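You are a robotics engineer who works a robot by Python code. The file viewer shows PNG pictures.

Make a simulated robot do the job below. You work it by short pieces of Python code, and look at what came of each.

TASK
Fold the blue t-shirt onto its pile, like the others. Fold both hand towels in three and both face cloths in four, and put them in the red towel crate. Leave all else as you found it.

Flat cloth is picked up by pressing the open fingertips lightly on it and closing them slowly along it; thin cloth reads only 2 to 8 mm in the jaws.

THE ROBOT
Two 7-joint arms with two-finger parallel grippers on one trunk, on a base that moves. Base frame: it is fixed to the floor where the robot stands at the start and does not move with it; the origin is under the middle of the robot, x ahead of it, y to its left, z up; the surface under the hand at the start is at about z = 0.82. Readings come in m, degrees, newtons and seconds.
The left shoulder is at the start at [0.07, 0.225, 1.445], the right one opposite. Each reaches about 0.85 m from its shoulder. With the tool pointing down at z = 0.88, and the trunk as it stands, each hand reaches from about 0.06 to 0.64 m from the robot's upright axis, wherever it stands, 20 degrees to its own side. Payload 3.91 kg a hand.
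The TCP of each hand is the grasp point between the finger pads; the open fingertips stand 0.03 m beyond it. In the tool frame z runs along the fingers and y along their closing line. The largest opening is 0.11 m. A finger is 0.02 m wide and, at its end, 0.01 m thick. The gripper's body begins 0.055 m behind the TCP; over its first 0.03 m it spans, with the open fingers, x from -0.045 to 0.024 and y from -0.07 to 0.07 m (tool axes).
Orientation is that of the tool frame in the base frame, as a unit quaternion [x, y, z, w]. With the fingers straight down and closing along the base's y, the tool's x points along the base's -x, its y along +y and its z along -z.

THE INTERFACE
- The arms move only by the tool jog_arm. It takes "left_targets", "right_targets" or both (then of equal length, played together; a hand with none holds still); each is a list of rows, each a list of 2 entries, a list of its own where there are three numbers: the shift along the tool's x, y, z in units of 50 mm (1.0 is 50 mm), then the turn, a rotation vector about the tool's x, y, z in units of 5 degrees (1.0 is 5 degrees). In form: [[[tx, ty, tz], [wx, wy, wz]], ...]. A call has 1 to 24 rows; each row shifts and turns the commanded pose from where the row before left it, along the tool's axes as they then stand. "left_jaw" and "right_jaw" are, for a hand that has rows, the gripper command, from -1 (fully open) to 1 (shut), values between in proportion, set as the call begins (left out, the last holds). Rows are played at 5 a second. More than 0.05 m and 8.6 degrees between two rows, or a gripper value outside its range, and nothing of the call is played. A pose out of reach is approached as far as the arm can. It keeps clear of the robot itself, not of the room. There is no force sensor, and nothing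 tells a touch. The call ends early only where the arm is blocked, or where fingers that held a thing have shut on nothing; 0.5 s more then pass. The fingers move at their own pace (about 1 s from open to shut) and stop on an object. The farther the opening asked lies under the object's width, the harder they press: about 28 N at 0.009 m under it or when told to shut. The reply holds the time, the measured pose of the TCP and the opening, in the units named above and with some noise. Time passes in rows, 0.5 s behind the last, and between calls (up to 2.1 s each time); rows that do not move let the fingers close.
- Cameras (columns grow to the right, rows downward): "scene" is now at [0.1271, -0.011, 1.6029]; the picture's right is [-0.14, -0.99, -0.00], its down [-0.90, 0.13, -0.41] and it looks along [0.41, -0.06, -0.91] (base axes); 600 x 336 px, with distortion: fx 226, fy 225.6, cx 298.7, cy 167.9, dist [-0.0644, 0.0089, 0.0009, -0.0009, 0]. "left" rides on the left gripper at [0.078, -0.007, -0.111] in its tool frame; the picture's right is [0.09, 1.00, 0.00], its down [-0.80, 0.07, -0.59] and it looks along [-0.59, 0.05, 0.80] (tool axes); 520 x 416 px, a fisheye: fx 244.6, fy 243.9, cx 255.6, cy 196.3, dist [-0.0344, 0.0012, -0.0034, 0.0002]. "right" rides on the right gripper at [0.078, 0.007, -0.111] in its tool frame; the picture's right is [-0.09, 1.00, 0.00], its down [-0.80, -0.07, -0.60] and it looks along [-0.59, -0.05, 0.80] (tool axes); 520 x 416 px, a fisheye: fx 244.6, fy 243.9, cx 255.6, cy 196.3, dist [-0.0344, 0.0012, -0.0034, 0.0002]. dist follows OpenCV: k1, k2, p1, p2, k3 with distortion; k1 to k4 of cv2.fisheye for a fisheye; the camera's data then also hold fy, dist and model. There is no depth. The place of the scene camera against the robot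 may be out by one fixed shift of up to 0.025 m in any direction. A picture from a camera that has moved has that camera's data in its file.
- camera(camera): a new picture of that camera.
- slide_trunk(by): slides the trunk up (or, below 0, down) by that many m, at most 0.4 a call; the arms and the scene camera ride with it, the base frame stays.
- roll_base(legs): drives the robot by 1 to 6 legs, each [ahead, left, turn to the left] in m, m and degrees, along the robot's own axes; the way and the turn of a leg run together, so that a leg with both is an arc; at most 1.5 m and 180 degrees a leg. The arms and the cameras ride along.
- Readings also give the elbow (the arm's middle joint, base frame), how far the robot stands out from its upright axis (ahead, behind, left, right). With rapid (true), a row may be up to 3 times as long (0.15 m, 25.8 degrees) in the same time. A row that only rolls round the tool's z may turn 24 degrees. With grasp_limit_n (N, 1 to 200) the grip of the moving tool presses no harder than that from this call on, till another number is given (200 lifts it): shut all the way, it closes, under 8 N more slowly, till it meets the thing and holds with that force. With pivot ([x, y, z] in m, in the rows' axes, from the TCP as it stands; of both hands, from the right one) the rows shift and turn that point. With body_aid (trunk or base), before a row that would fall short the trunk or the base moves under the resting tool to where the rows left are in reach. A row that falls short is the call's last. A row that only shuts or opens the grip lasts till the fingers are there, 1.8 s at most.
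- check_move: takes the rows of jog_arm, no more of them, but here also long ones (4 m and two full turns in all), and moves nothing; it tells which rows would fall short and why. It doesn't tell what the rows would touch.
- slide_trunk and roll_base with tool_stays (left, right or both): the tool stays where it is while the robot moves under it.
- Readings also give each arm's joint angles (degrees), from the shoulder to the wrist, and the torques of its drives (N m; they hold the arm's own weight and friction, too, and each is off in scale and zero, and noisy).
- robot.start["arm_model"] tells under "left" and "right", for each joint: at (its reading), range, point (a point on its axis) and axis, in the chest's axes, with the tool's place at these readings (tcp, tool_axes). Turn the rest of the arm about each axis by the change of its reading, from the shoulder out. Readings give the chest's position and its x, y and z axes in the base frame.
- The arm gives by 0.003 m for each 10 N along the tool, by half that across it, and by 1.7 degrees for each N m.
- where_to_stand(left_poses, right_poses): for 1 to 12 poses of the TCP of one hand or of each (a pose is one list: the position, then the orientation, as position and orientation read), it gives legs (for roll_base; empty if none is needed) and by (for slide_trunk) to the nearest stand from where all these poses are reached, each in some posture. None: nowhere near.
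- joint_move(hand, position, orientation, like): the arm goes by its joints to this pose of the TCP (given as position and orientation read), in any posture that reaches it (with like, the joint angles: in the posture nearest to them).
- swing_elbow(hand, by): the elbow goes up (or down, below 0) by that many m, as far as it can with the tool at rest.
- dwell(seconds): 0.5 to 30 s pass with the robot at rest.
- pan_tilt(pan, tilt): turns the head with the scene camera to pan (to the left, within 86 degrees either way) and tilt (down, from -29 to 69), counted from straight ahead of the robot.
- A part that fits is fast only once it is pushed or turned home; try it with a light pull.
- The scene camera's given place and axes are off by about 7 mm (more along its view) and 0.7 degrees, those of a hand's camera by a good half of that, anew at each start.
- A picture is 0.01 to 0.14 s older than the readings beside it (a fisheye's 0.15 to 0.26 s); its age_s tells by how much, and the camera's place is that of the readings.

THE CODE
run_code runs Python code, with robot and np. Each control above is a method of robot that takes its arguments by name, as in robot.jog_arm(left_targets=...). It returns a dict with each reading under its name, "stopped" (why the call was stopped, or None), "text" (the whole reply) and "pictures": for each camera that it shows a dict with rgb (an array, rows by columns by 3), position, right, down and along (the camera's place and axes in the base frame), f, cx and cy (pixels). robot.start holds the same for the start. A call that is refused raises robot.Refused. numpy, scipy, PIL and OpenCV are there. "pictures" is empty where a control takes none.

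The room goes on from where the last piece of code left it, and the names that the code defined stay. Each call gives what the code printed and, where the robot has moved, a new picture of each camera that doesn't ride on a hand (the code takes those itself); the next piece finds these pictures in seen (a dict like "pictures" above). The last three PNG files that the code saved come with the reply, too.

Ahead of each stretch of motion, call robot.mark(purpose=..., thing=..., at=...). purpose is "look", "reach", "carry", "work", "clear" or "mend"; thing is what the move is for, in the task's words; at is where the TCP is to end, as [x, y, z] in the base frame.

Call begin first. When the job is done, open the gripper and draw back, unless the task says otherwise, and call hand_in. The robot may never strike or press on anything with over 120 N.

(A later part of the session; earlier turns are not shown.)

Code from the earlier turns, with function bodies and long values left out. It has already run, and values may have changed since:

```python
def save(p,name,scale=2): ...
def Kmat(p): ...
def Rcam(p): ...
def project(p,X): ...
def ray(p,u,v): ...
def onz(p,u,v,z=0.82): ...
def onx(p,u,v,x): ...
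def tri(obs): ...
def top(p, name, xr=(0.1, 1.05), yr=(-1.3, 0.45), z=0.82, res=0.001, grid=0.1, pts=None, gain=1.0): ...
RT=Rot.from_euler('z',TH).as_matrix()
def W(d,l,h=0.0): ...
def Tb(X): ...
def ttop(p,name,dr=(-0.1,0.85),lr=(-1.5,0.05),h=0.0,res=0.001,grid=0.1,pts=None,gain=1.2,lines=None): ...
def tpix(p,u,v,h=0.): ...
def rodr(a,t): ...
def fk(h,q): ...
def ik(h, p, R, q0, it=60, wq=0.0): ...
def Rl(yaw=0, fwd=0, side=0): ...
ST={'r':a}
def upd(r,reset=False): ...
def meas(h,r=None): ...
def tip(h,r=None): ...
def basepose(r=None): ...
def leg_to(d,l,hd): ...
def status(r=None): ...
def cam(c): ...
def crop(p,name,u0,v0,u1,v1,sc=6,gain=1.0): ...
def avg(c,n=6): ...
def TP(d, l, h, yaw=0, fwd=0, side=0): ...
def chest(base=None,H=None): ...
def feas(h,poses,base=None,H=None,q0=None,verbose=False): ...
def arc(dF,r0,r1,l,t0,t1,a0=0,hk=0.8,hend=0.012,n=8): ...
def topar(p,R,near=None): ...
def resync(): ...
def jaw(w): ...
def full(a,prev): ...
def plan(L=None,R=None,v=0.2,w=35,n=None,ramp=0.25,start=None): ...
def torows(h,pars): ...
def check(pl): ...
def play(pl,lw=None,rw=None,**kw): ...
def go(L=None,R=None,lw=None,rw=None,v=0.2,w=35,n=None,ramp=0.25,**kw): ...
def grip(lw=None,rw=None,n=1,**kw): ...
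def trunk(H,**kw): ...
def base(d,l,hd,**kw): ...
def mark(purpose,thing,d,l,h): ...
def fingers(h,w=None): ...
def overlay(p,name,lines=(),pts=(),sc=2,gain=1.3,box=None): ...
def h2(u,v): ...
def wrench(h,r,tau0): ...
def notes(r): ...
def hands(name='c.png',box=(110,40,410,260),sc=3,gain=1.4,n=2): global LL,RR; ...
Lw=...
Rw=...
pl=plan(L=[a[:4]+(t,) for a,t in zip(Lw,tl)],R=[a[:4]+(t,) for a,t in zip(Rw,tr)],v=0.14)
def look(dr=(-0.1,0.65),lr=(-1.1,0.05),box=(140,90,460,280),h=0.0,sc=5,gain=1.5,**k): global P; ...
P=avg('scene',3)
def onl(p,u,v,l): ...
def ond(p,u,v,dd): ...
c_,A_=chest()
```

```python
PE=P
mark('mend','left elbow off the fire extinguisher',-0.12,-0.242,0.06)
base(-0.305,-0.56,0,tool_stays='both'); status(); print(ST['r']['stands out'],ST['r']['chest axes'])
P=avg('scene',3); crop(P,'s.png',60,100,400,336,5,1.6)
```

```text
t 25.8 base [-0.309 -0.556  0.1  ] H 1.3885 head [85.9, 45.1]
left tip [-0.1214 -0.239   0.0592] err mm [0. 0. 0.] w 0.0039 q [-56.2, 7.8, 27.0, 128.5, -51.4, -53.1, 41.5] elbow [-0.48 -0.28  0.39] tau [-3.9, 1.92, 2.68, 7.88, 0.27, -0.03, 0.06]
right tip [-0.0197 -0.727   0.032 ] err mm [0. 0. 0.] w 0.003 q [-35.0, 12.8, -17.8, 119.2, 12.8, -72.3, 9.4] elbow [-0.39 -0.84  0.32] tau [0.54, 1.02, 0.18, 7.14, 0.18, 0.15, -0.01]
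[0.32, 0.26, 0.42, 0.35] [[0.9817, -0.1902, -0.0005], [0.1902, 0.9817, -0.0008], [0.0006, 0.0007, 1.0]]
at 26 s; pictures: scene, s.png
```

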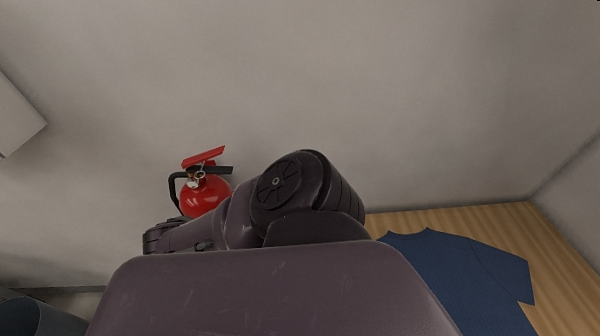

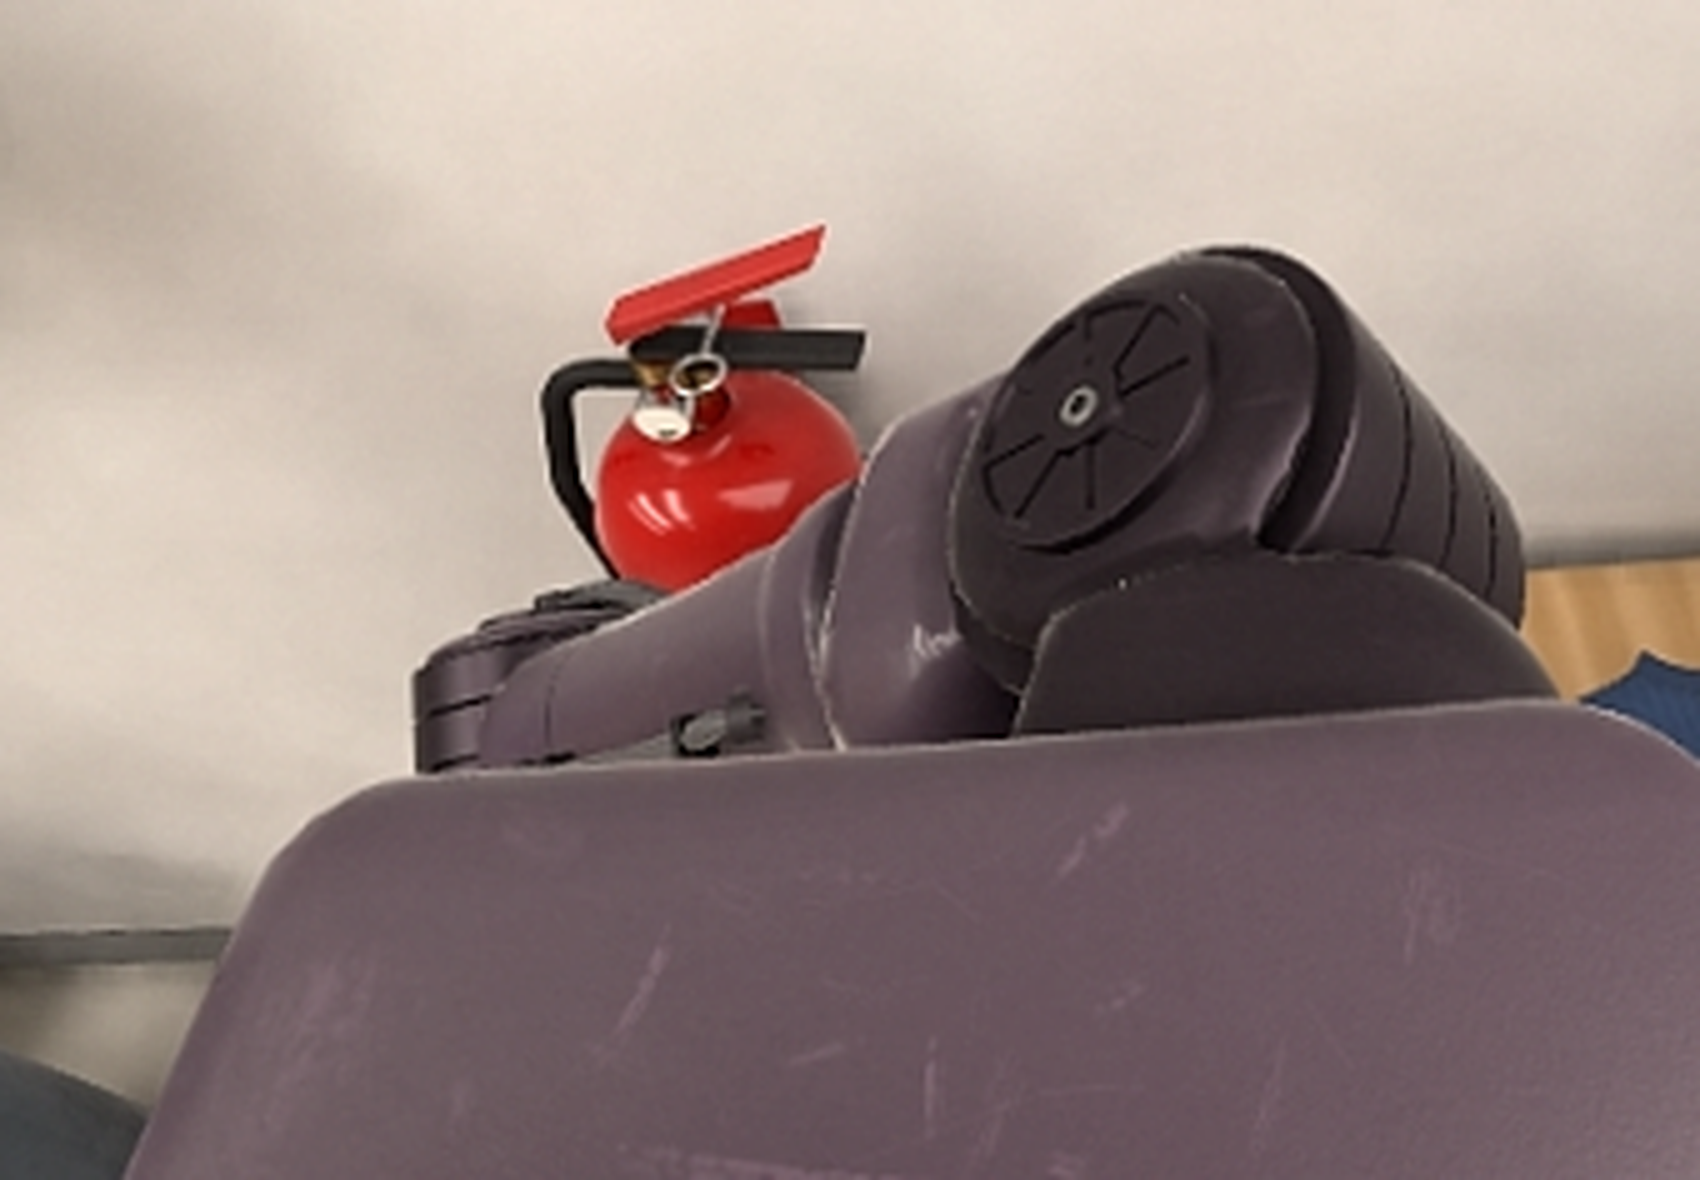

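```python
mark('work','blue t-shirt',0.25,-0.25,0.02)
upd(robot.pan_tilt(pan=0,tilt=58))
tl,tr=([8,6,5,1,-4,-9],[8,2,-4,-11,-18,-24])
pl=plan(L=[a[:4]+(t,) for a,t in zip(Lw,tl)],R=[a[:4]+(t,) for a,t in zip(Rw,tr)],v=0.14)
c=check(pl)
if 'every row' in c['text']:
    play(pl); status(); hands(box=(40,0,480,260),sc=2); look(box=(120,90,440,280))
```

```text
check 20 rows: every row is in reach
t 36.0 base [-0.309 -0.556  0.1  ] H 1.39 head [0.1, 58.1]
left tip [ 0.2544 -0.2504  0.021 ] err mm [ 4.3 -0.6 -0.9] w 0.0037 q [67.8, 10.5, -127.1, 16.0, -62.3, 32.3, 108.0] elbow [ 0.03 -0.29  0.45] tau [21.14, -0.1, 1.2, -4.14, -0.22, -0.06, 0.03]
right tip [ 0.1556 -0.7221  0.0208] err mm [ 2.5 -0.2 -1.1] w 0.0029 q [66.6, 6.3, -111.3, 31.6, -78.5, 18.1, 117.1] elbow [ 0.03 -0.8   0.44] tau [18.96, -0.55, 2.89, -1.34, -0.69, 0.16, -0.09]
at 36 s; pictures: scene, c.png, t0.png, s.png
```

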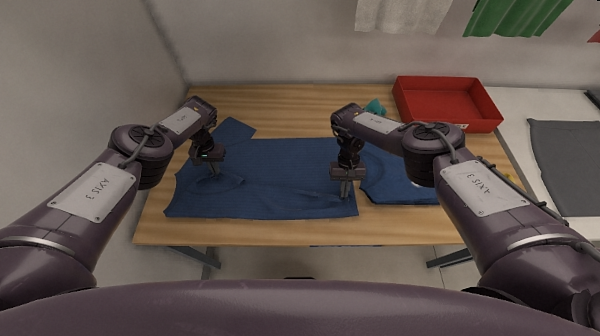

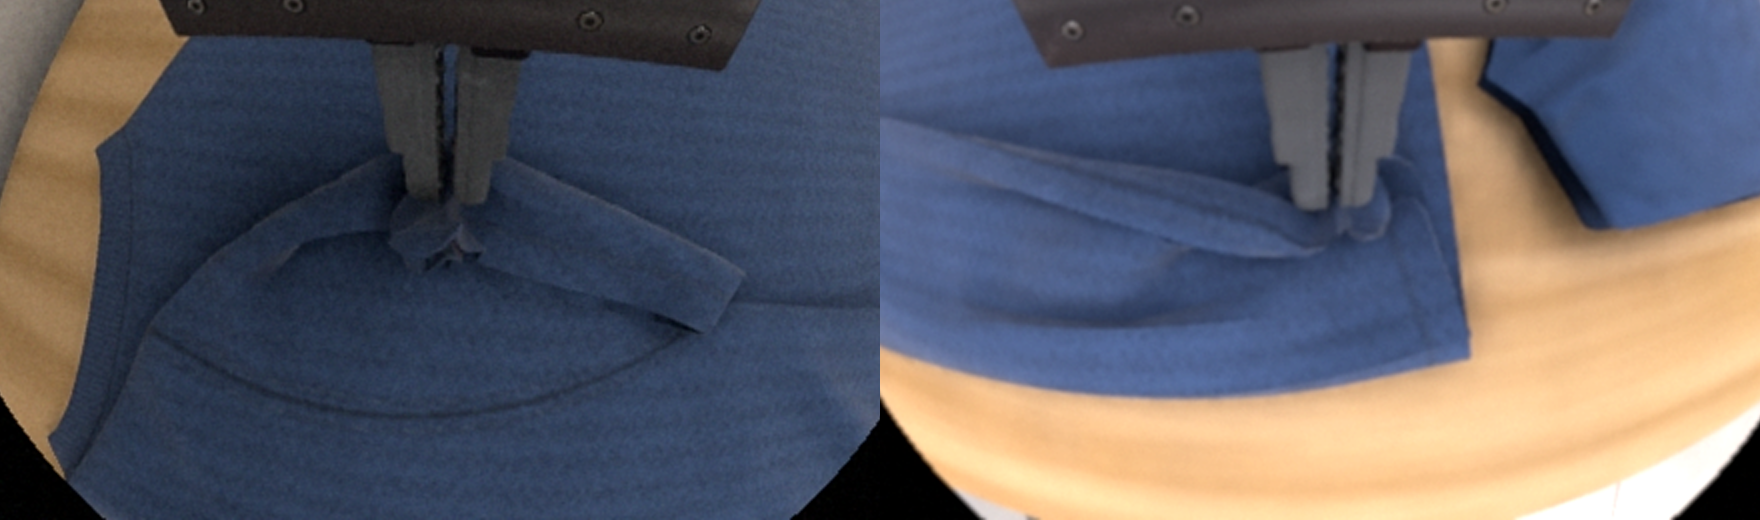

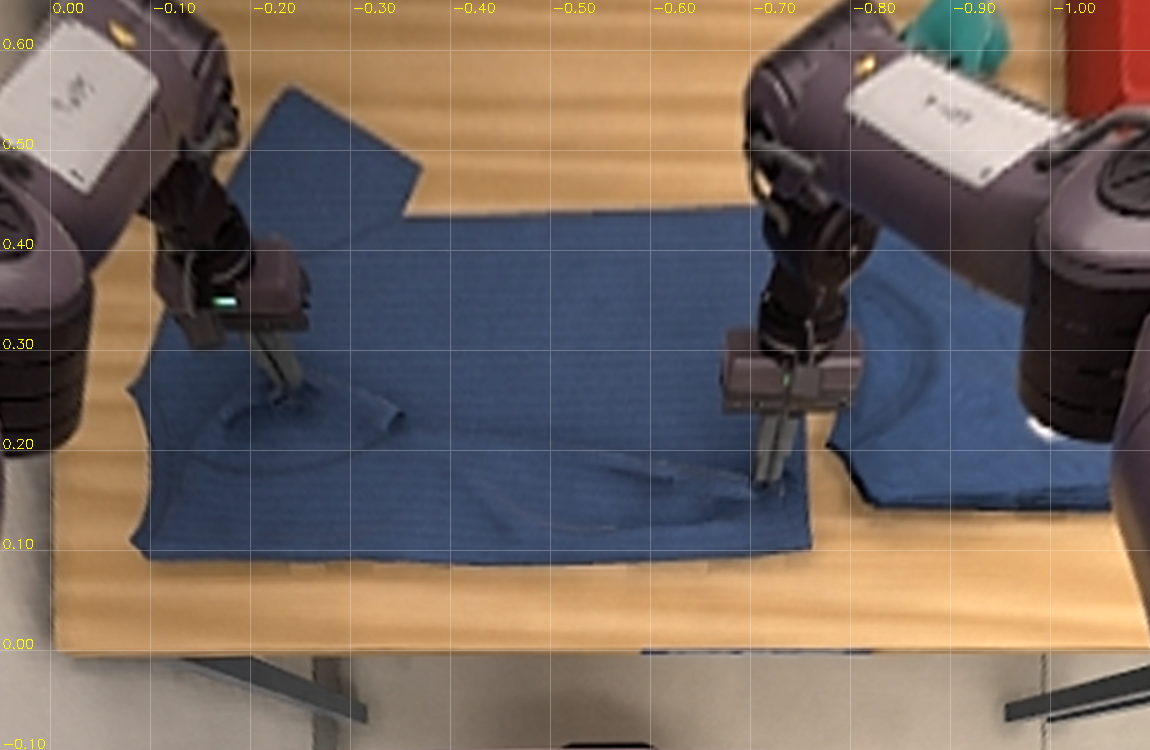

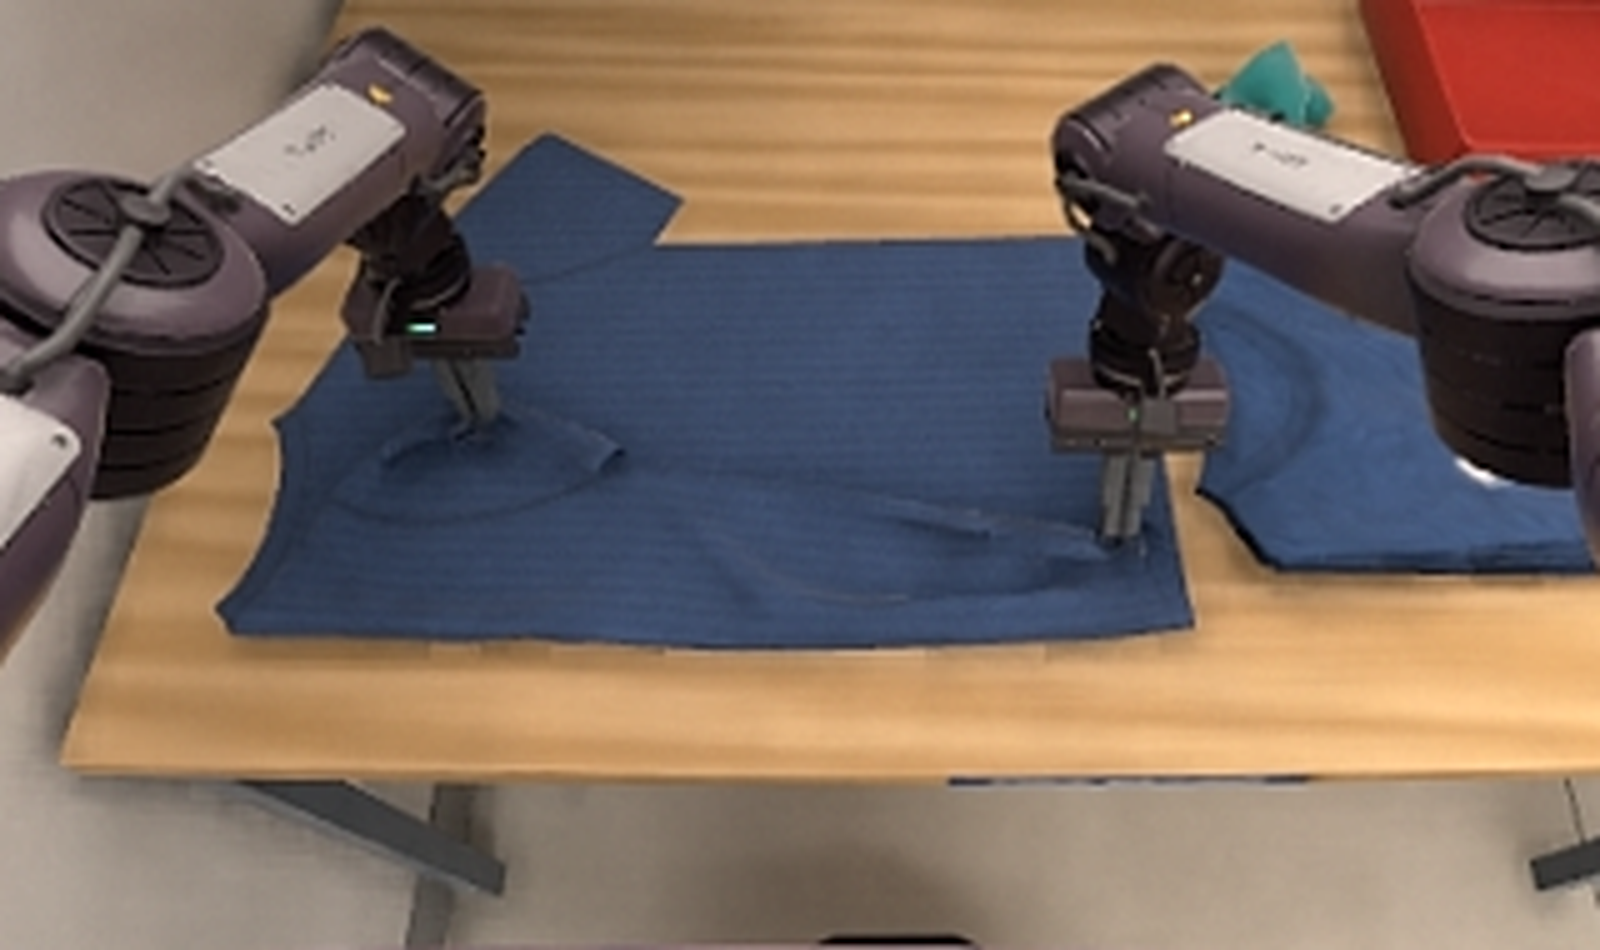

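```python
mark('mend','blue t-shirt',0.04,-0.25,0.17)
base(-0.225,-0.585,0,tool_stays='both'); status()
trunk(1.444,tool_stays='both'); status(); print(ST['r']['stands out'])
pl=plan(L=[(0.2,-0.25,0.075,0,-5),(0.09,-0.248,0.185,0,3),(0.04,-0.246,0.18,0,5),(0.0,-0.245,0.14,0,8)],R=[(0.14,-0.723,0.04,0,-20),(0.085,-0.725,0.095,0,-8),(0.05,-0.726,0.085,0,0),(0.015,-0.727,0.052,0,5)],v=0.14)
c=check(pl)
```

```text
t 38.8 base [-0.222 -0.584  0.1  ] H 1.3883 head [0.1, 58.1]
left tip [ 0.2488 -0.2499  0.0222] err mm [0. 0. 0.] w 0.0037 q [70.3, 40.7, -109.5, 62.2, -62.4, 4.7, 113.9] elbow [ 0.07 -0.18  0.48] tau [17.7, 1.65, 4.93, -0.31, -0.27, 0.11, 0.02]
right tip [ 0.1518 -0.7215  0.0219] err mm [0. 0. 0.] w 0.0029 q [64.7, 21.0, -104.3, 66.8, -75.9, 4.6, 136.6] elbow [ 0.1  -0.9   0.44] tau [16.34, 0.03, 5.08, 1.05, -0.66, 0.36, -0.08]
t 40.3 base [-0.222 -0.584  0.   ] H 1.4434 head [0.1, 58.1]
left tip [ 0.2493 -0.2504  0.0214] err mm [0. 0. 0.] w 0.0037 q [63.8, 33.1, -111.4, 49.0, -56.7, 8.1, 110.9] elbow [ 0.07 -0.21  0.5 ] tau [18.86, 2.95, 3.96, -0.12, -0.3, -0.04, 0.07]
right tip [ 0.1522 -0.7218  0.0212] err mm [0. 0. 0.] w 0.0029 q [59.7, 14.4, -107.9, 53.0, -70.6, 6.6, 130.7] elbow [ 0.1  -0.87  0.47] tau [16.54, 0.28, 4.57, 0.86, -0.74, 0.18, -0.03]
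[0.57, 0.26, 0.45, 0.36]
check 15 rows: every row is in reach
at 40 s; pictures: scene
```

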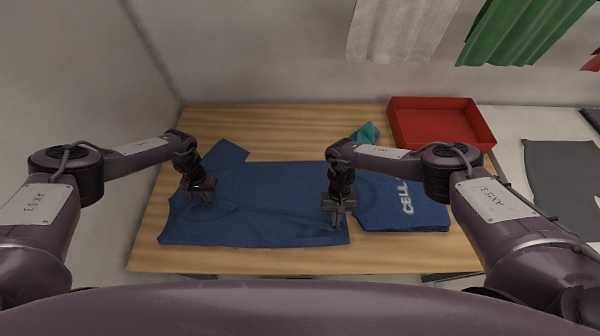

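```python
pl=plan(L=[(0.2,-0.25,0.075,0,-5),(0.09,-0.248,0.19,0,2),(0.035,-0.246,0.192,0,4),(-0.005,-0.245,0.155,0,6)],R=[(0.14,-0.723,0.04,0,-20),(0.085,-0.725,0.095,0,-8),(0.045,-0.726,0.085,0,0),(0.012,-0.727,0.057,0,5)],v=0.14)
c=check(pl)
if 'every row' in c['text']:
    play(pl); status(); print(ST['r']['stands out']); hands(box=(40,0,480,260),sc=2); look(box=(110,110,430,300))
```

```text
check 15 rows: every row is in reach
t 44.5 base [-0.222 -0.584  0.   ] H 1.4439 head [0.1, 58.1]
left tip [-0.0063 -0.2453  0.1563] err mm [-1.2 -0.3  1.3] w 0.0037 q [64.1, 98.8, -116.3, 132.7, -38.0, -30.8, 107.3] elbow [-0.19 -0.06  0.63] tau [3.5, 4.45, 4.06, 4.62, 0.08, -0.08, 0.08]
right tip [ 0.0102 -0.7272  0.0576] err mm [-1.6 -0.2  0.6] w 0.0029 q [53.4, 42.6, -115.0, 113.9, -46.7, -47.6, 149.2] elbow [ 0.03 -1.    0.48] tau [8.62, 2.15, 3.93, 4.5, 0.06, -0.11, -0.03]
[0.33, 0.26, 0.6, 0.49]
at 45 s; pictures: scene, c.png, t0.png, s.png
```

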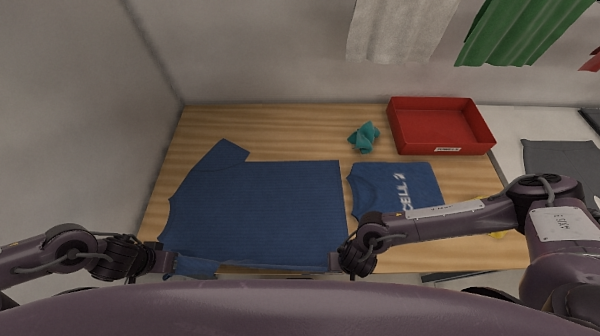

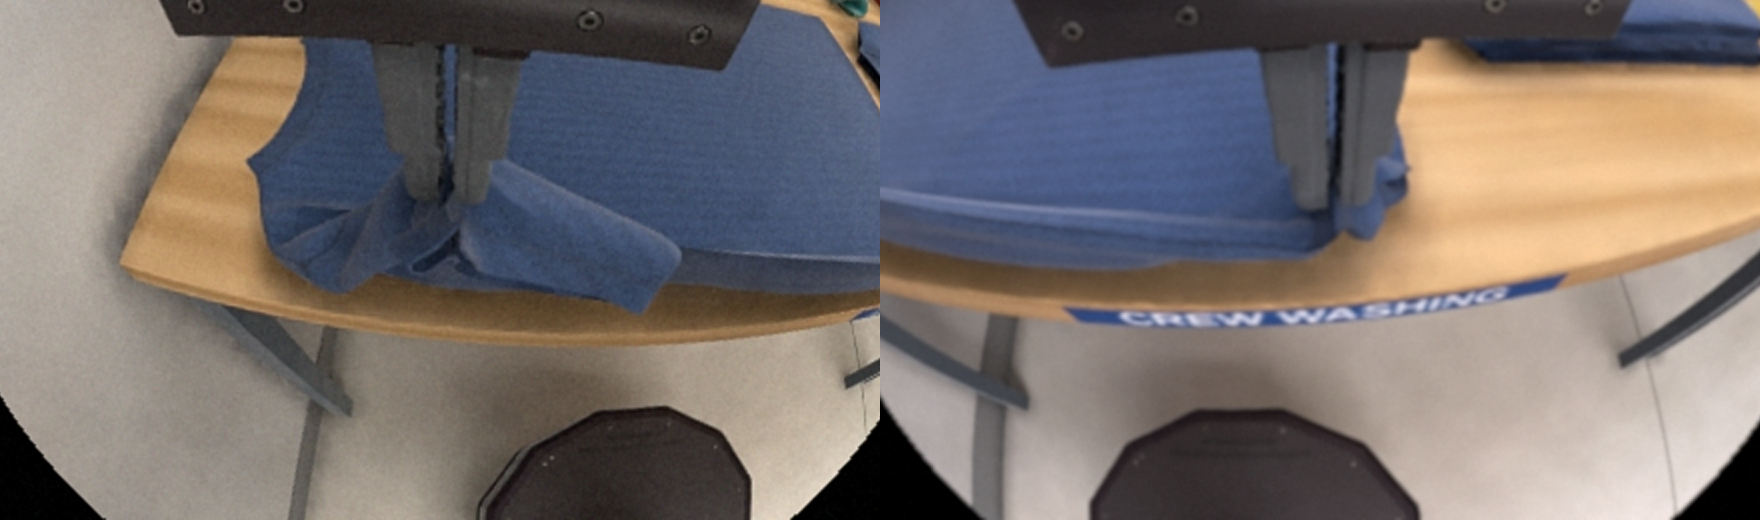

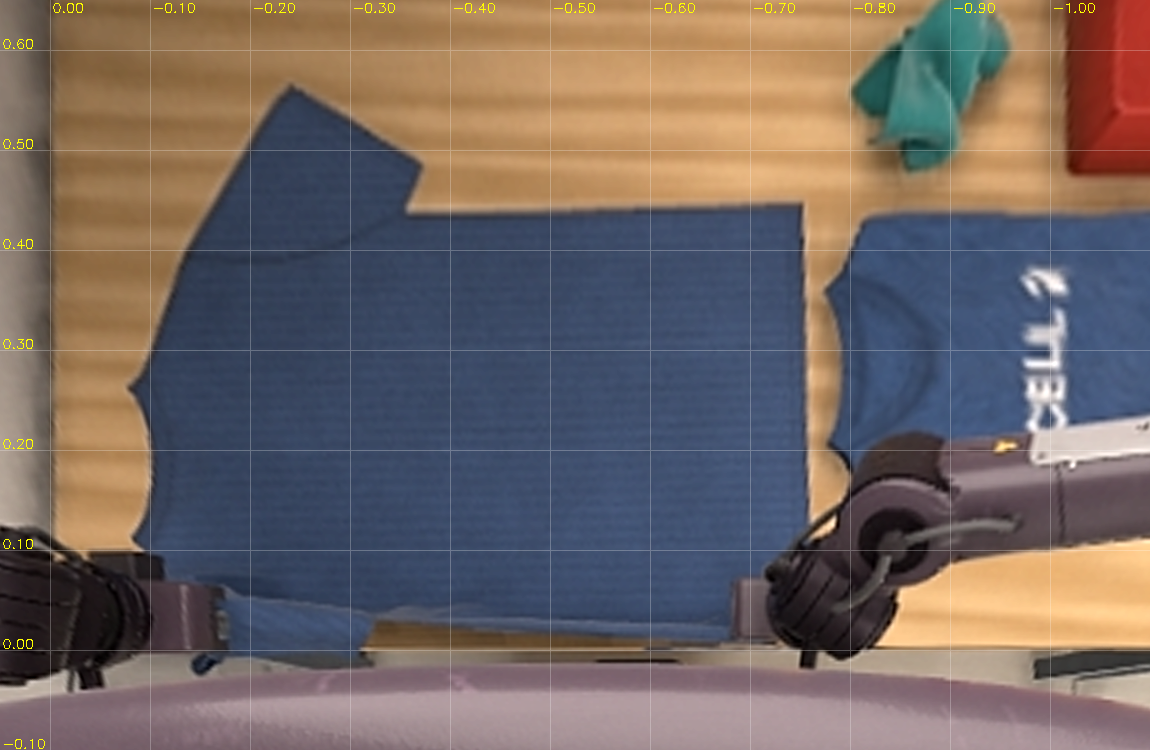

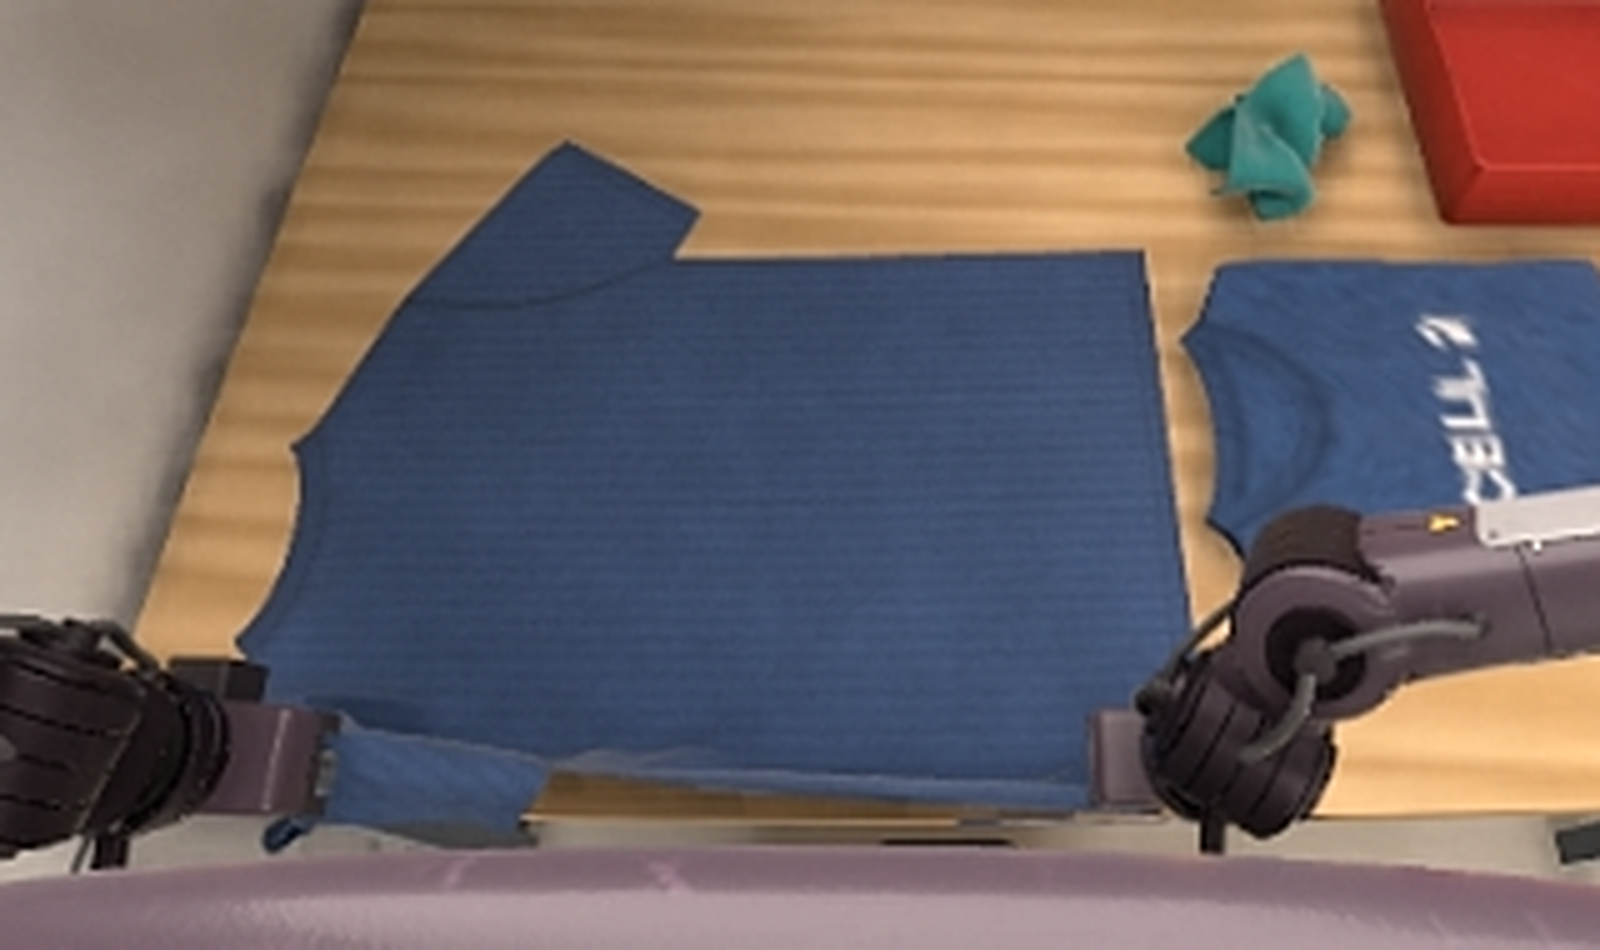

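```python
mark('work','blue t-shirt',0.2,-0.25,0.016)
def trypl(pl,*a,**k):
    c=check(pl)
    if 'every row' in c['text']:
        play(pl,*a,**k); return True
    return False
pl=plan(L=[(0.035,-0.246,0.165,0,0),(0.09,-0.248,0.12,0,-12),(0.15,-0.25,0.064,0,-24),(0.2,-0.25,0.016,0,-32)],R=[(0.035,-0.727,0.06,0,-8),(0.058,-0.726,0.048,0,-22),(0.08,-0.725,0.031,0,-35),(0.098,-0.724,0.018,0,-44)],v=0.12,w=25)
if trypl(pl):
    status(); print(ST['r']['stands out']); hands(box=(40,0,480,260),sc=2); look(box=(110,110,430,300))
```

```text
check 15 rows: left hand would fall short: row 14, 15 (row 14: joint 3 at its end (1 is at the shoulder); short by 0.011 m and 1.0 degrees; another posture of the arm reaches the last pose; with body_aid the robot looks for a place from which the rows are in reach)
at 45 s; pictures: scene
```

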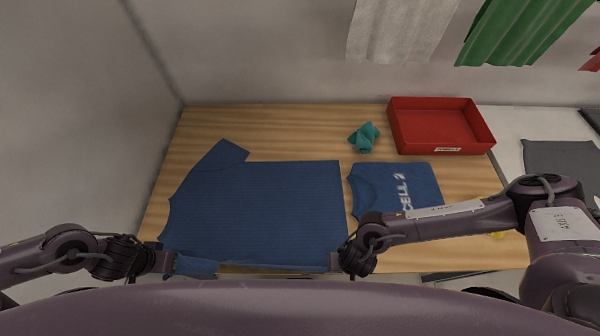

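```python
pl=plan(L=[(0.035,-0.246,0.165,0,0),(0.09,-0.248,0.12,0,-10),(0.15,-0.25,0.064,0,-19),(0.198,-0.25,0.016,0,-25)],R=[(0.035,-0.727,0.06,0,-8),(0.058,-0.726,0.048,0,-22),(0.08,-0.725,0.031,0,-35),(0.098,-0.724,0.018,0,-44)],v=0.12,w=25)
if trypl(pl):
    status(); print(ST['r']['stands out']); hands(box=(40,0,480,260),sc=2); look(box=(110,110,430,300))
```

```text
check 15 rows: every row is in reach
t 49.0 base [-0.222 -0.584  0.   ] H 1.4447 head [0.1, 58.1]
left tip [ 0.1996 -0.251   0.0162] err mm [ 1.6 -1.   0.2] w 0.0036 q [58.9, 15.1, -125.0, 19.7, -69.5, 31.6, 102.4] elbow [ 0.09 -0.3   0.46] tau [19.03, 1.83, 1.26, -2.67, -0.37, -0.07, 0.09]
right tip [ 0.0971 -0.7242  0.0193] err mm [-1.  -0.2  1.4] w 0.0025 q [56.4, -6.1, -141.7, 25.1, -73.3, 51.4, 124.6] elbow [ 0.08 -0.77  0.45] tau [15.65, -2.3, 0.9, -2.25, -0.9, 0.39, -0.07]
[0.6, 0.26, 0.39, 0.28]
at 49 s; pictures: scene, c.png, t0.png, s.png
```

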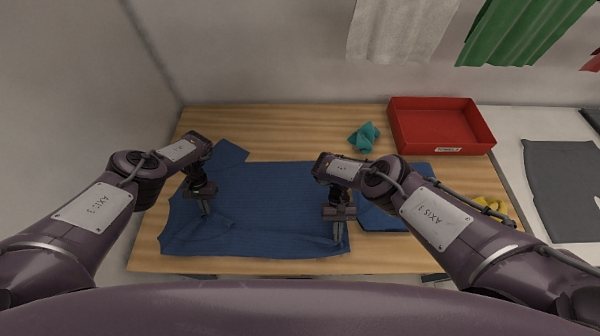

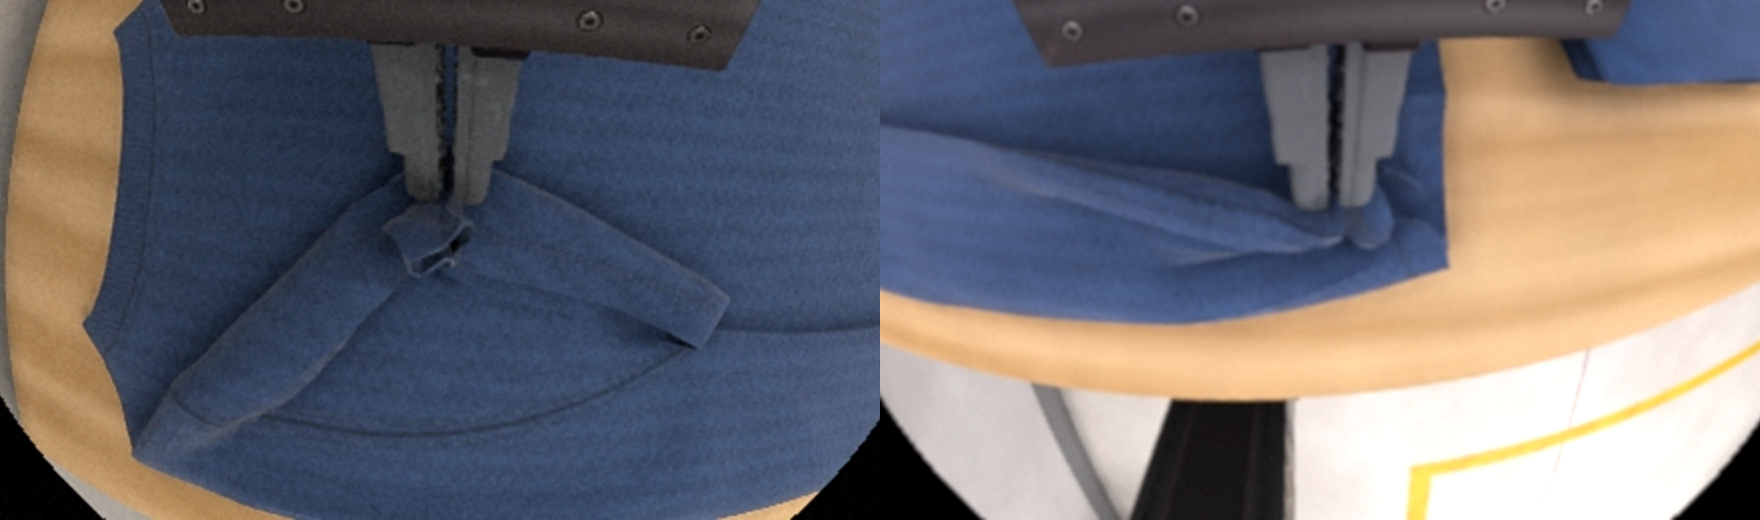

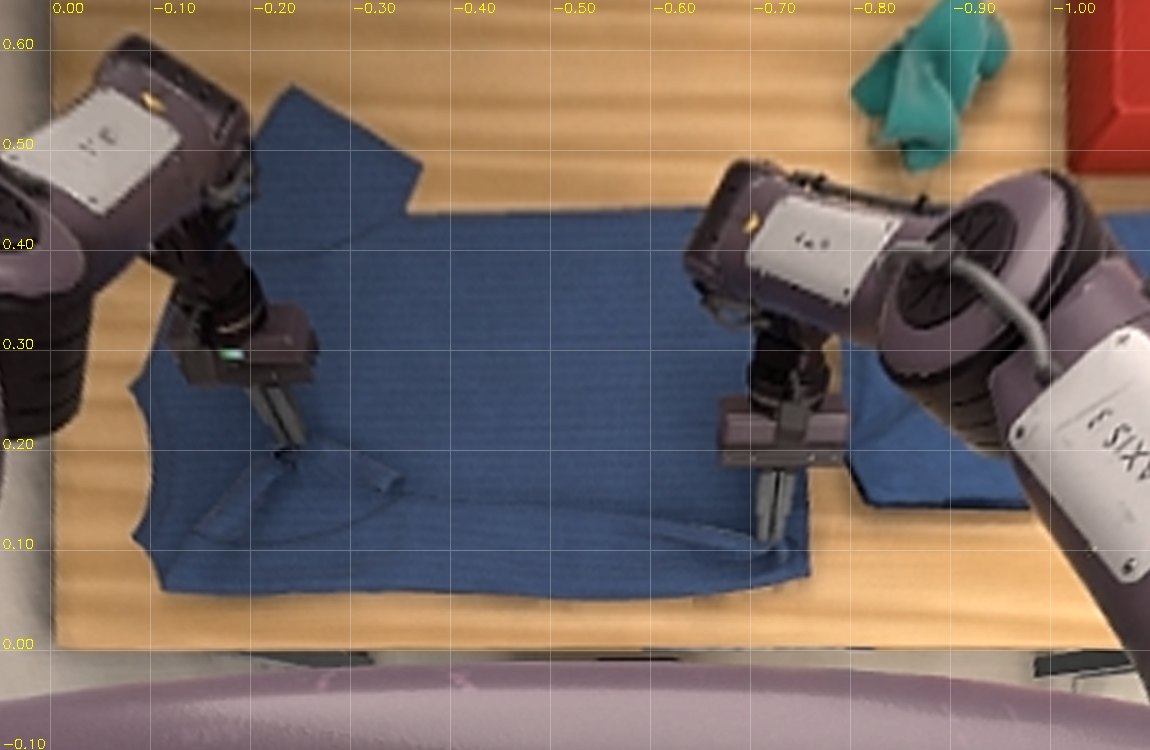

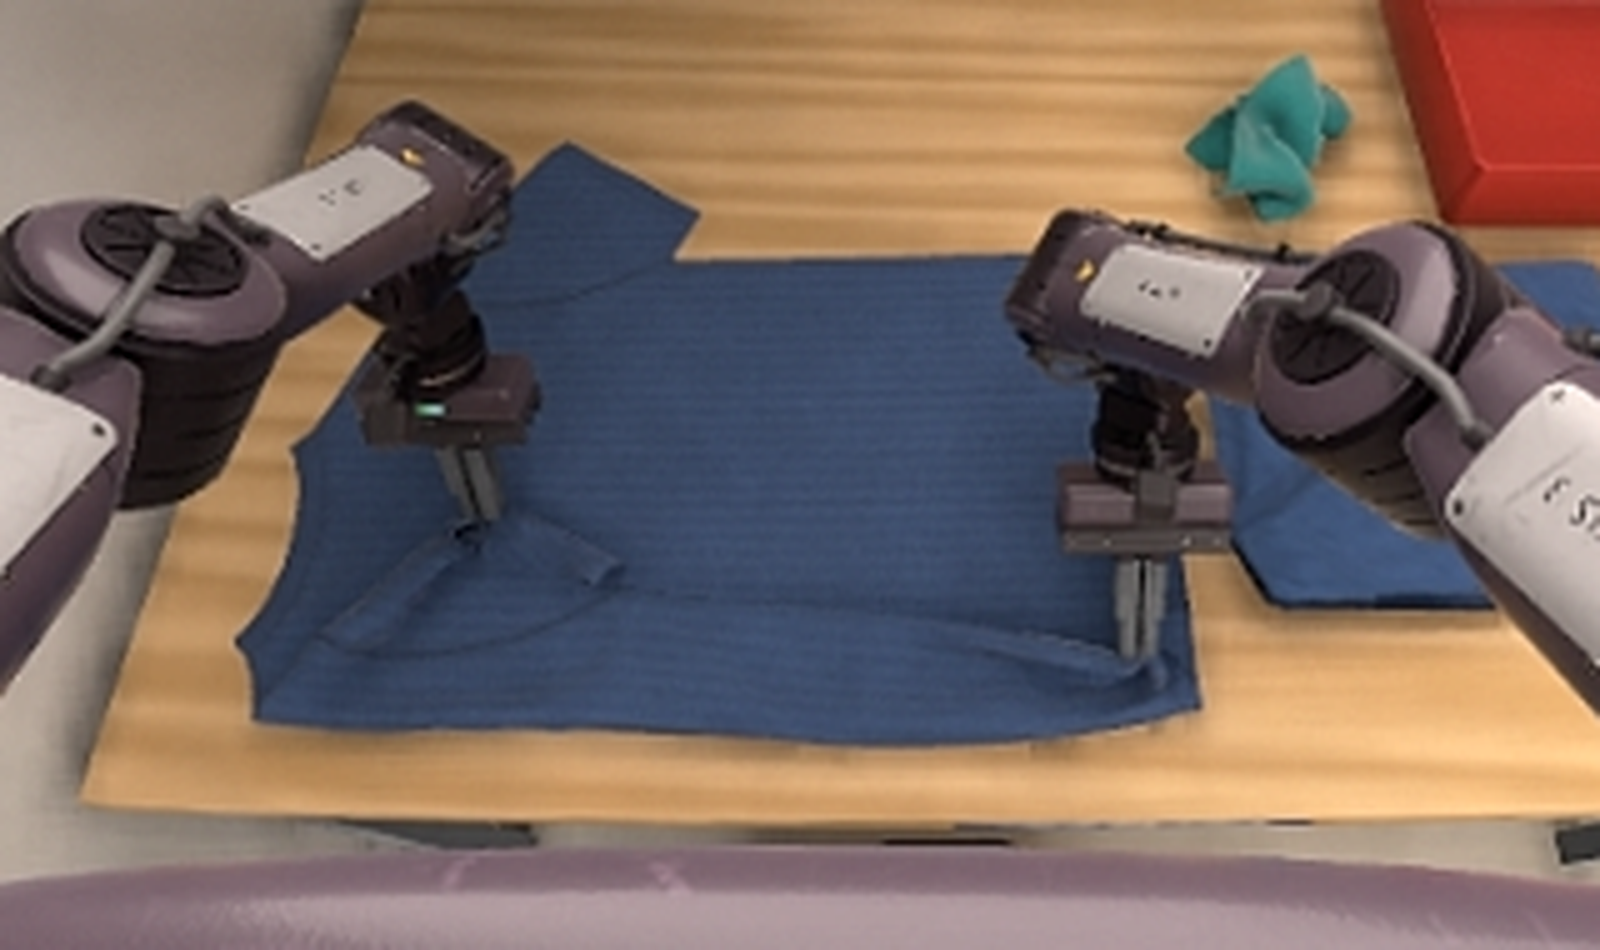

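```python
grip(0.016,0.016); status(); hands(box=(40,0,480,260),sc=2)
```

```text
t 50.0 base [-0.222 -0.584  0.   ] H 1.4447 head [0.1, 58.1]
left tip [ 0.1996 -0.2502  0.0161] err mm [ 1.6 -0.2  0. ] w 0.0156 q [58.8, 14.7, -125.8, 19.2, -69.4, 32.5, 102.4] elbow [ 0.09 -0.3   0.46] tau [18.84, 1.06, 0.75, -3.13, -0.65, 0.1, 0.06]
right tip [ 0.0968 -0.7239  0.0194] err mm [-1.3  0.2  1.5] w 0.0156 q [56.4, -6.2, -142.0, 25.1, -73.3, 51.8, 124.7] elbow [ 0.08 -0.77  0.45] tau [15.54, -1.29, 1.34, -2.48, -0.93, 0.37, -0.02]
at 50 s; pictures: scene, c.png
```

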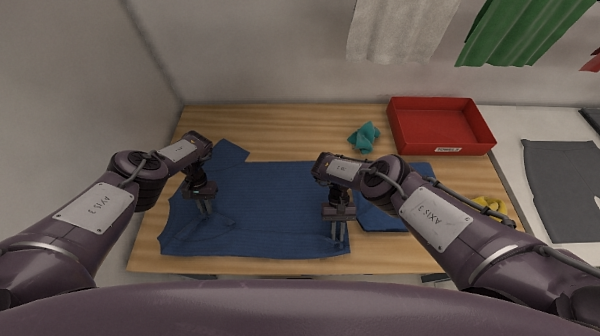

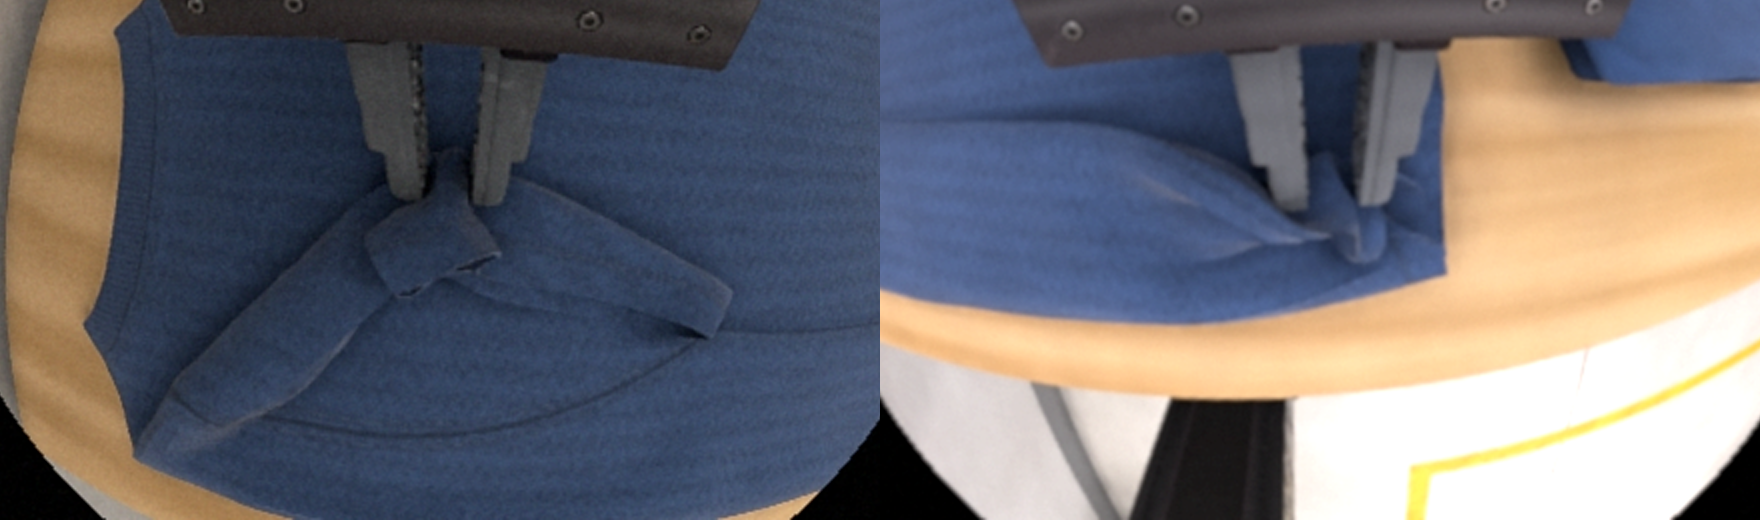

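```python
mark('work','blue t-shirt',0.29,-0.25,0.02)
pl=plan(L=[(0.19,-0.25,0.034,0,-16),(0.155,-0.247,0.03,0,-6),(0.145,-0.245,0.011,0,0),(0.165,-0.245,0.008,0,0),(0.27,-0.245,0.008,0,0),(0.3,-0.245,0.04,0,0)],
        R=[(0.096,-0.724,0.032,0,-30),(0.08,-0.722,0.032,0,-15),(0.075,-0.72,0.016,0,-5),(0.09,-0.72,0.009,0,0),(0.17,-0.72,0.009,0,0),(0.2,-0.72,0.04,0,0)],v=[0.08,0.1,0.08,0.08,0.08,0.12],w=35)
if trypl(pl,0.036,0.03):
    status(); hands(box=(40,0,480,260),sc=2); look(box=(110,110,430,300))
```

```text
check 18 rows: every row is in reach
t 54.8 base [-0.222 -0.584  0.   ] H 1.4441 head [0.1, 58.1]
left tip [ 0.2982 -0.2449  0.0413] err mm [-1.7  0.1  1.3] w 0.0355 q [63.3, 36.4, -103.2, 50.8, -53.9, 0.6, 107.2] elbow [ 0.07 -0.2   0.51] tau [18.66, 2.2, 4.91, 0.08, 0.04, 0.06, 0.04]
right tip [ 0.1986 -0.7198  0.041 ] err mm [-1.4  0.4  1. ] w 0.0295 q [67.3, 26.1, -114.9, 80.4, -52.3, -14.9, 144.2] elbow [ 0.1  -0.93  0.51] tau [15.19, 0.19, 5.55, 1.19, -0.01, 0.05, -0.07]
at 55 s; pictures: scene, c.png, t0.png, s.png
```

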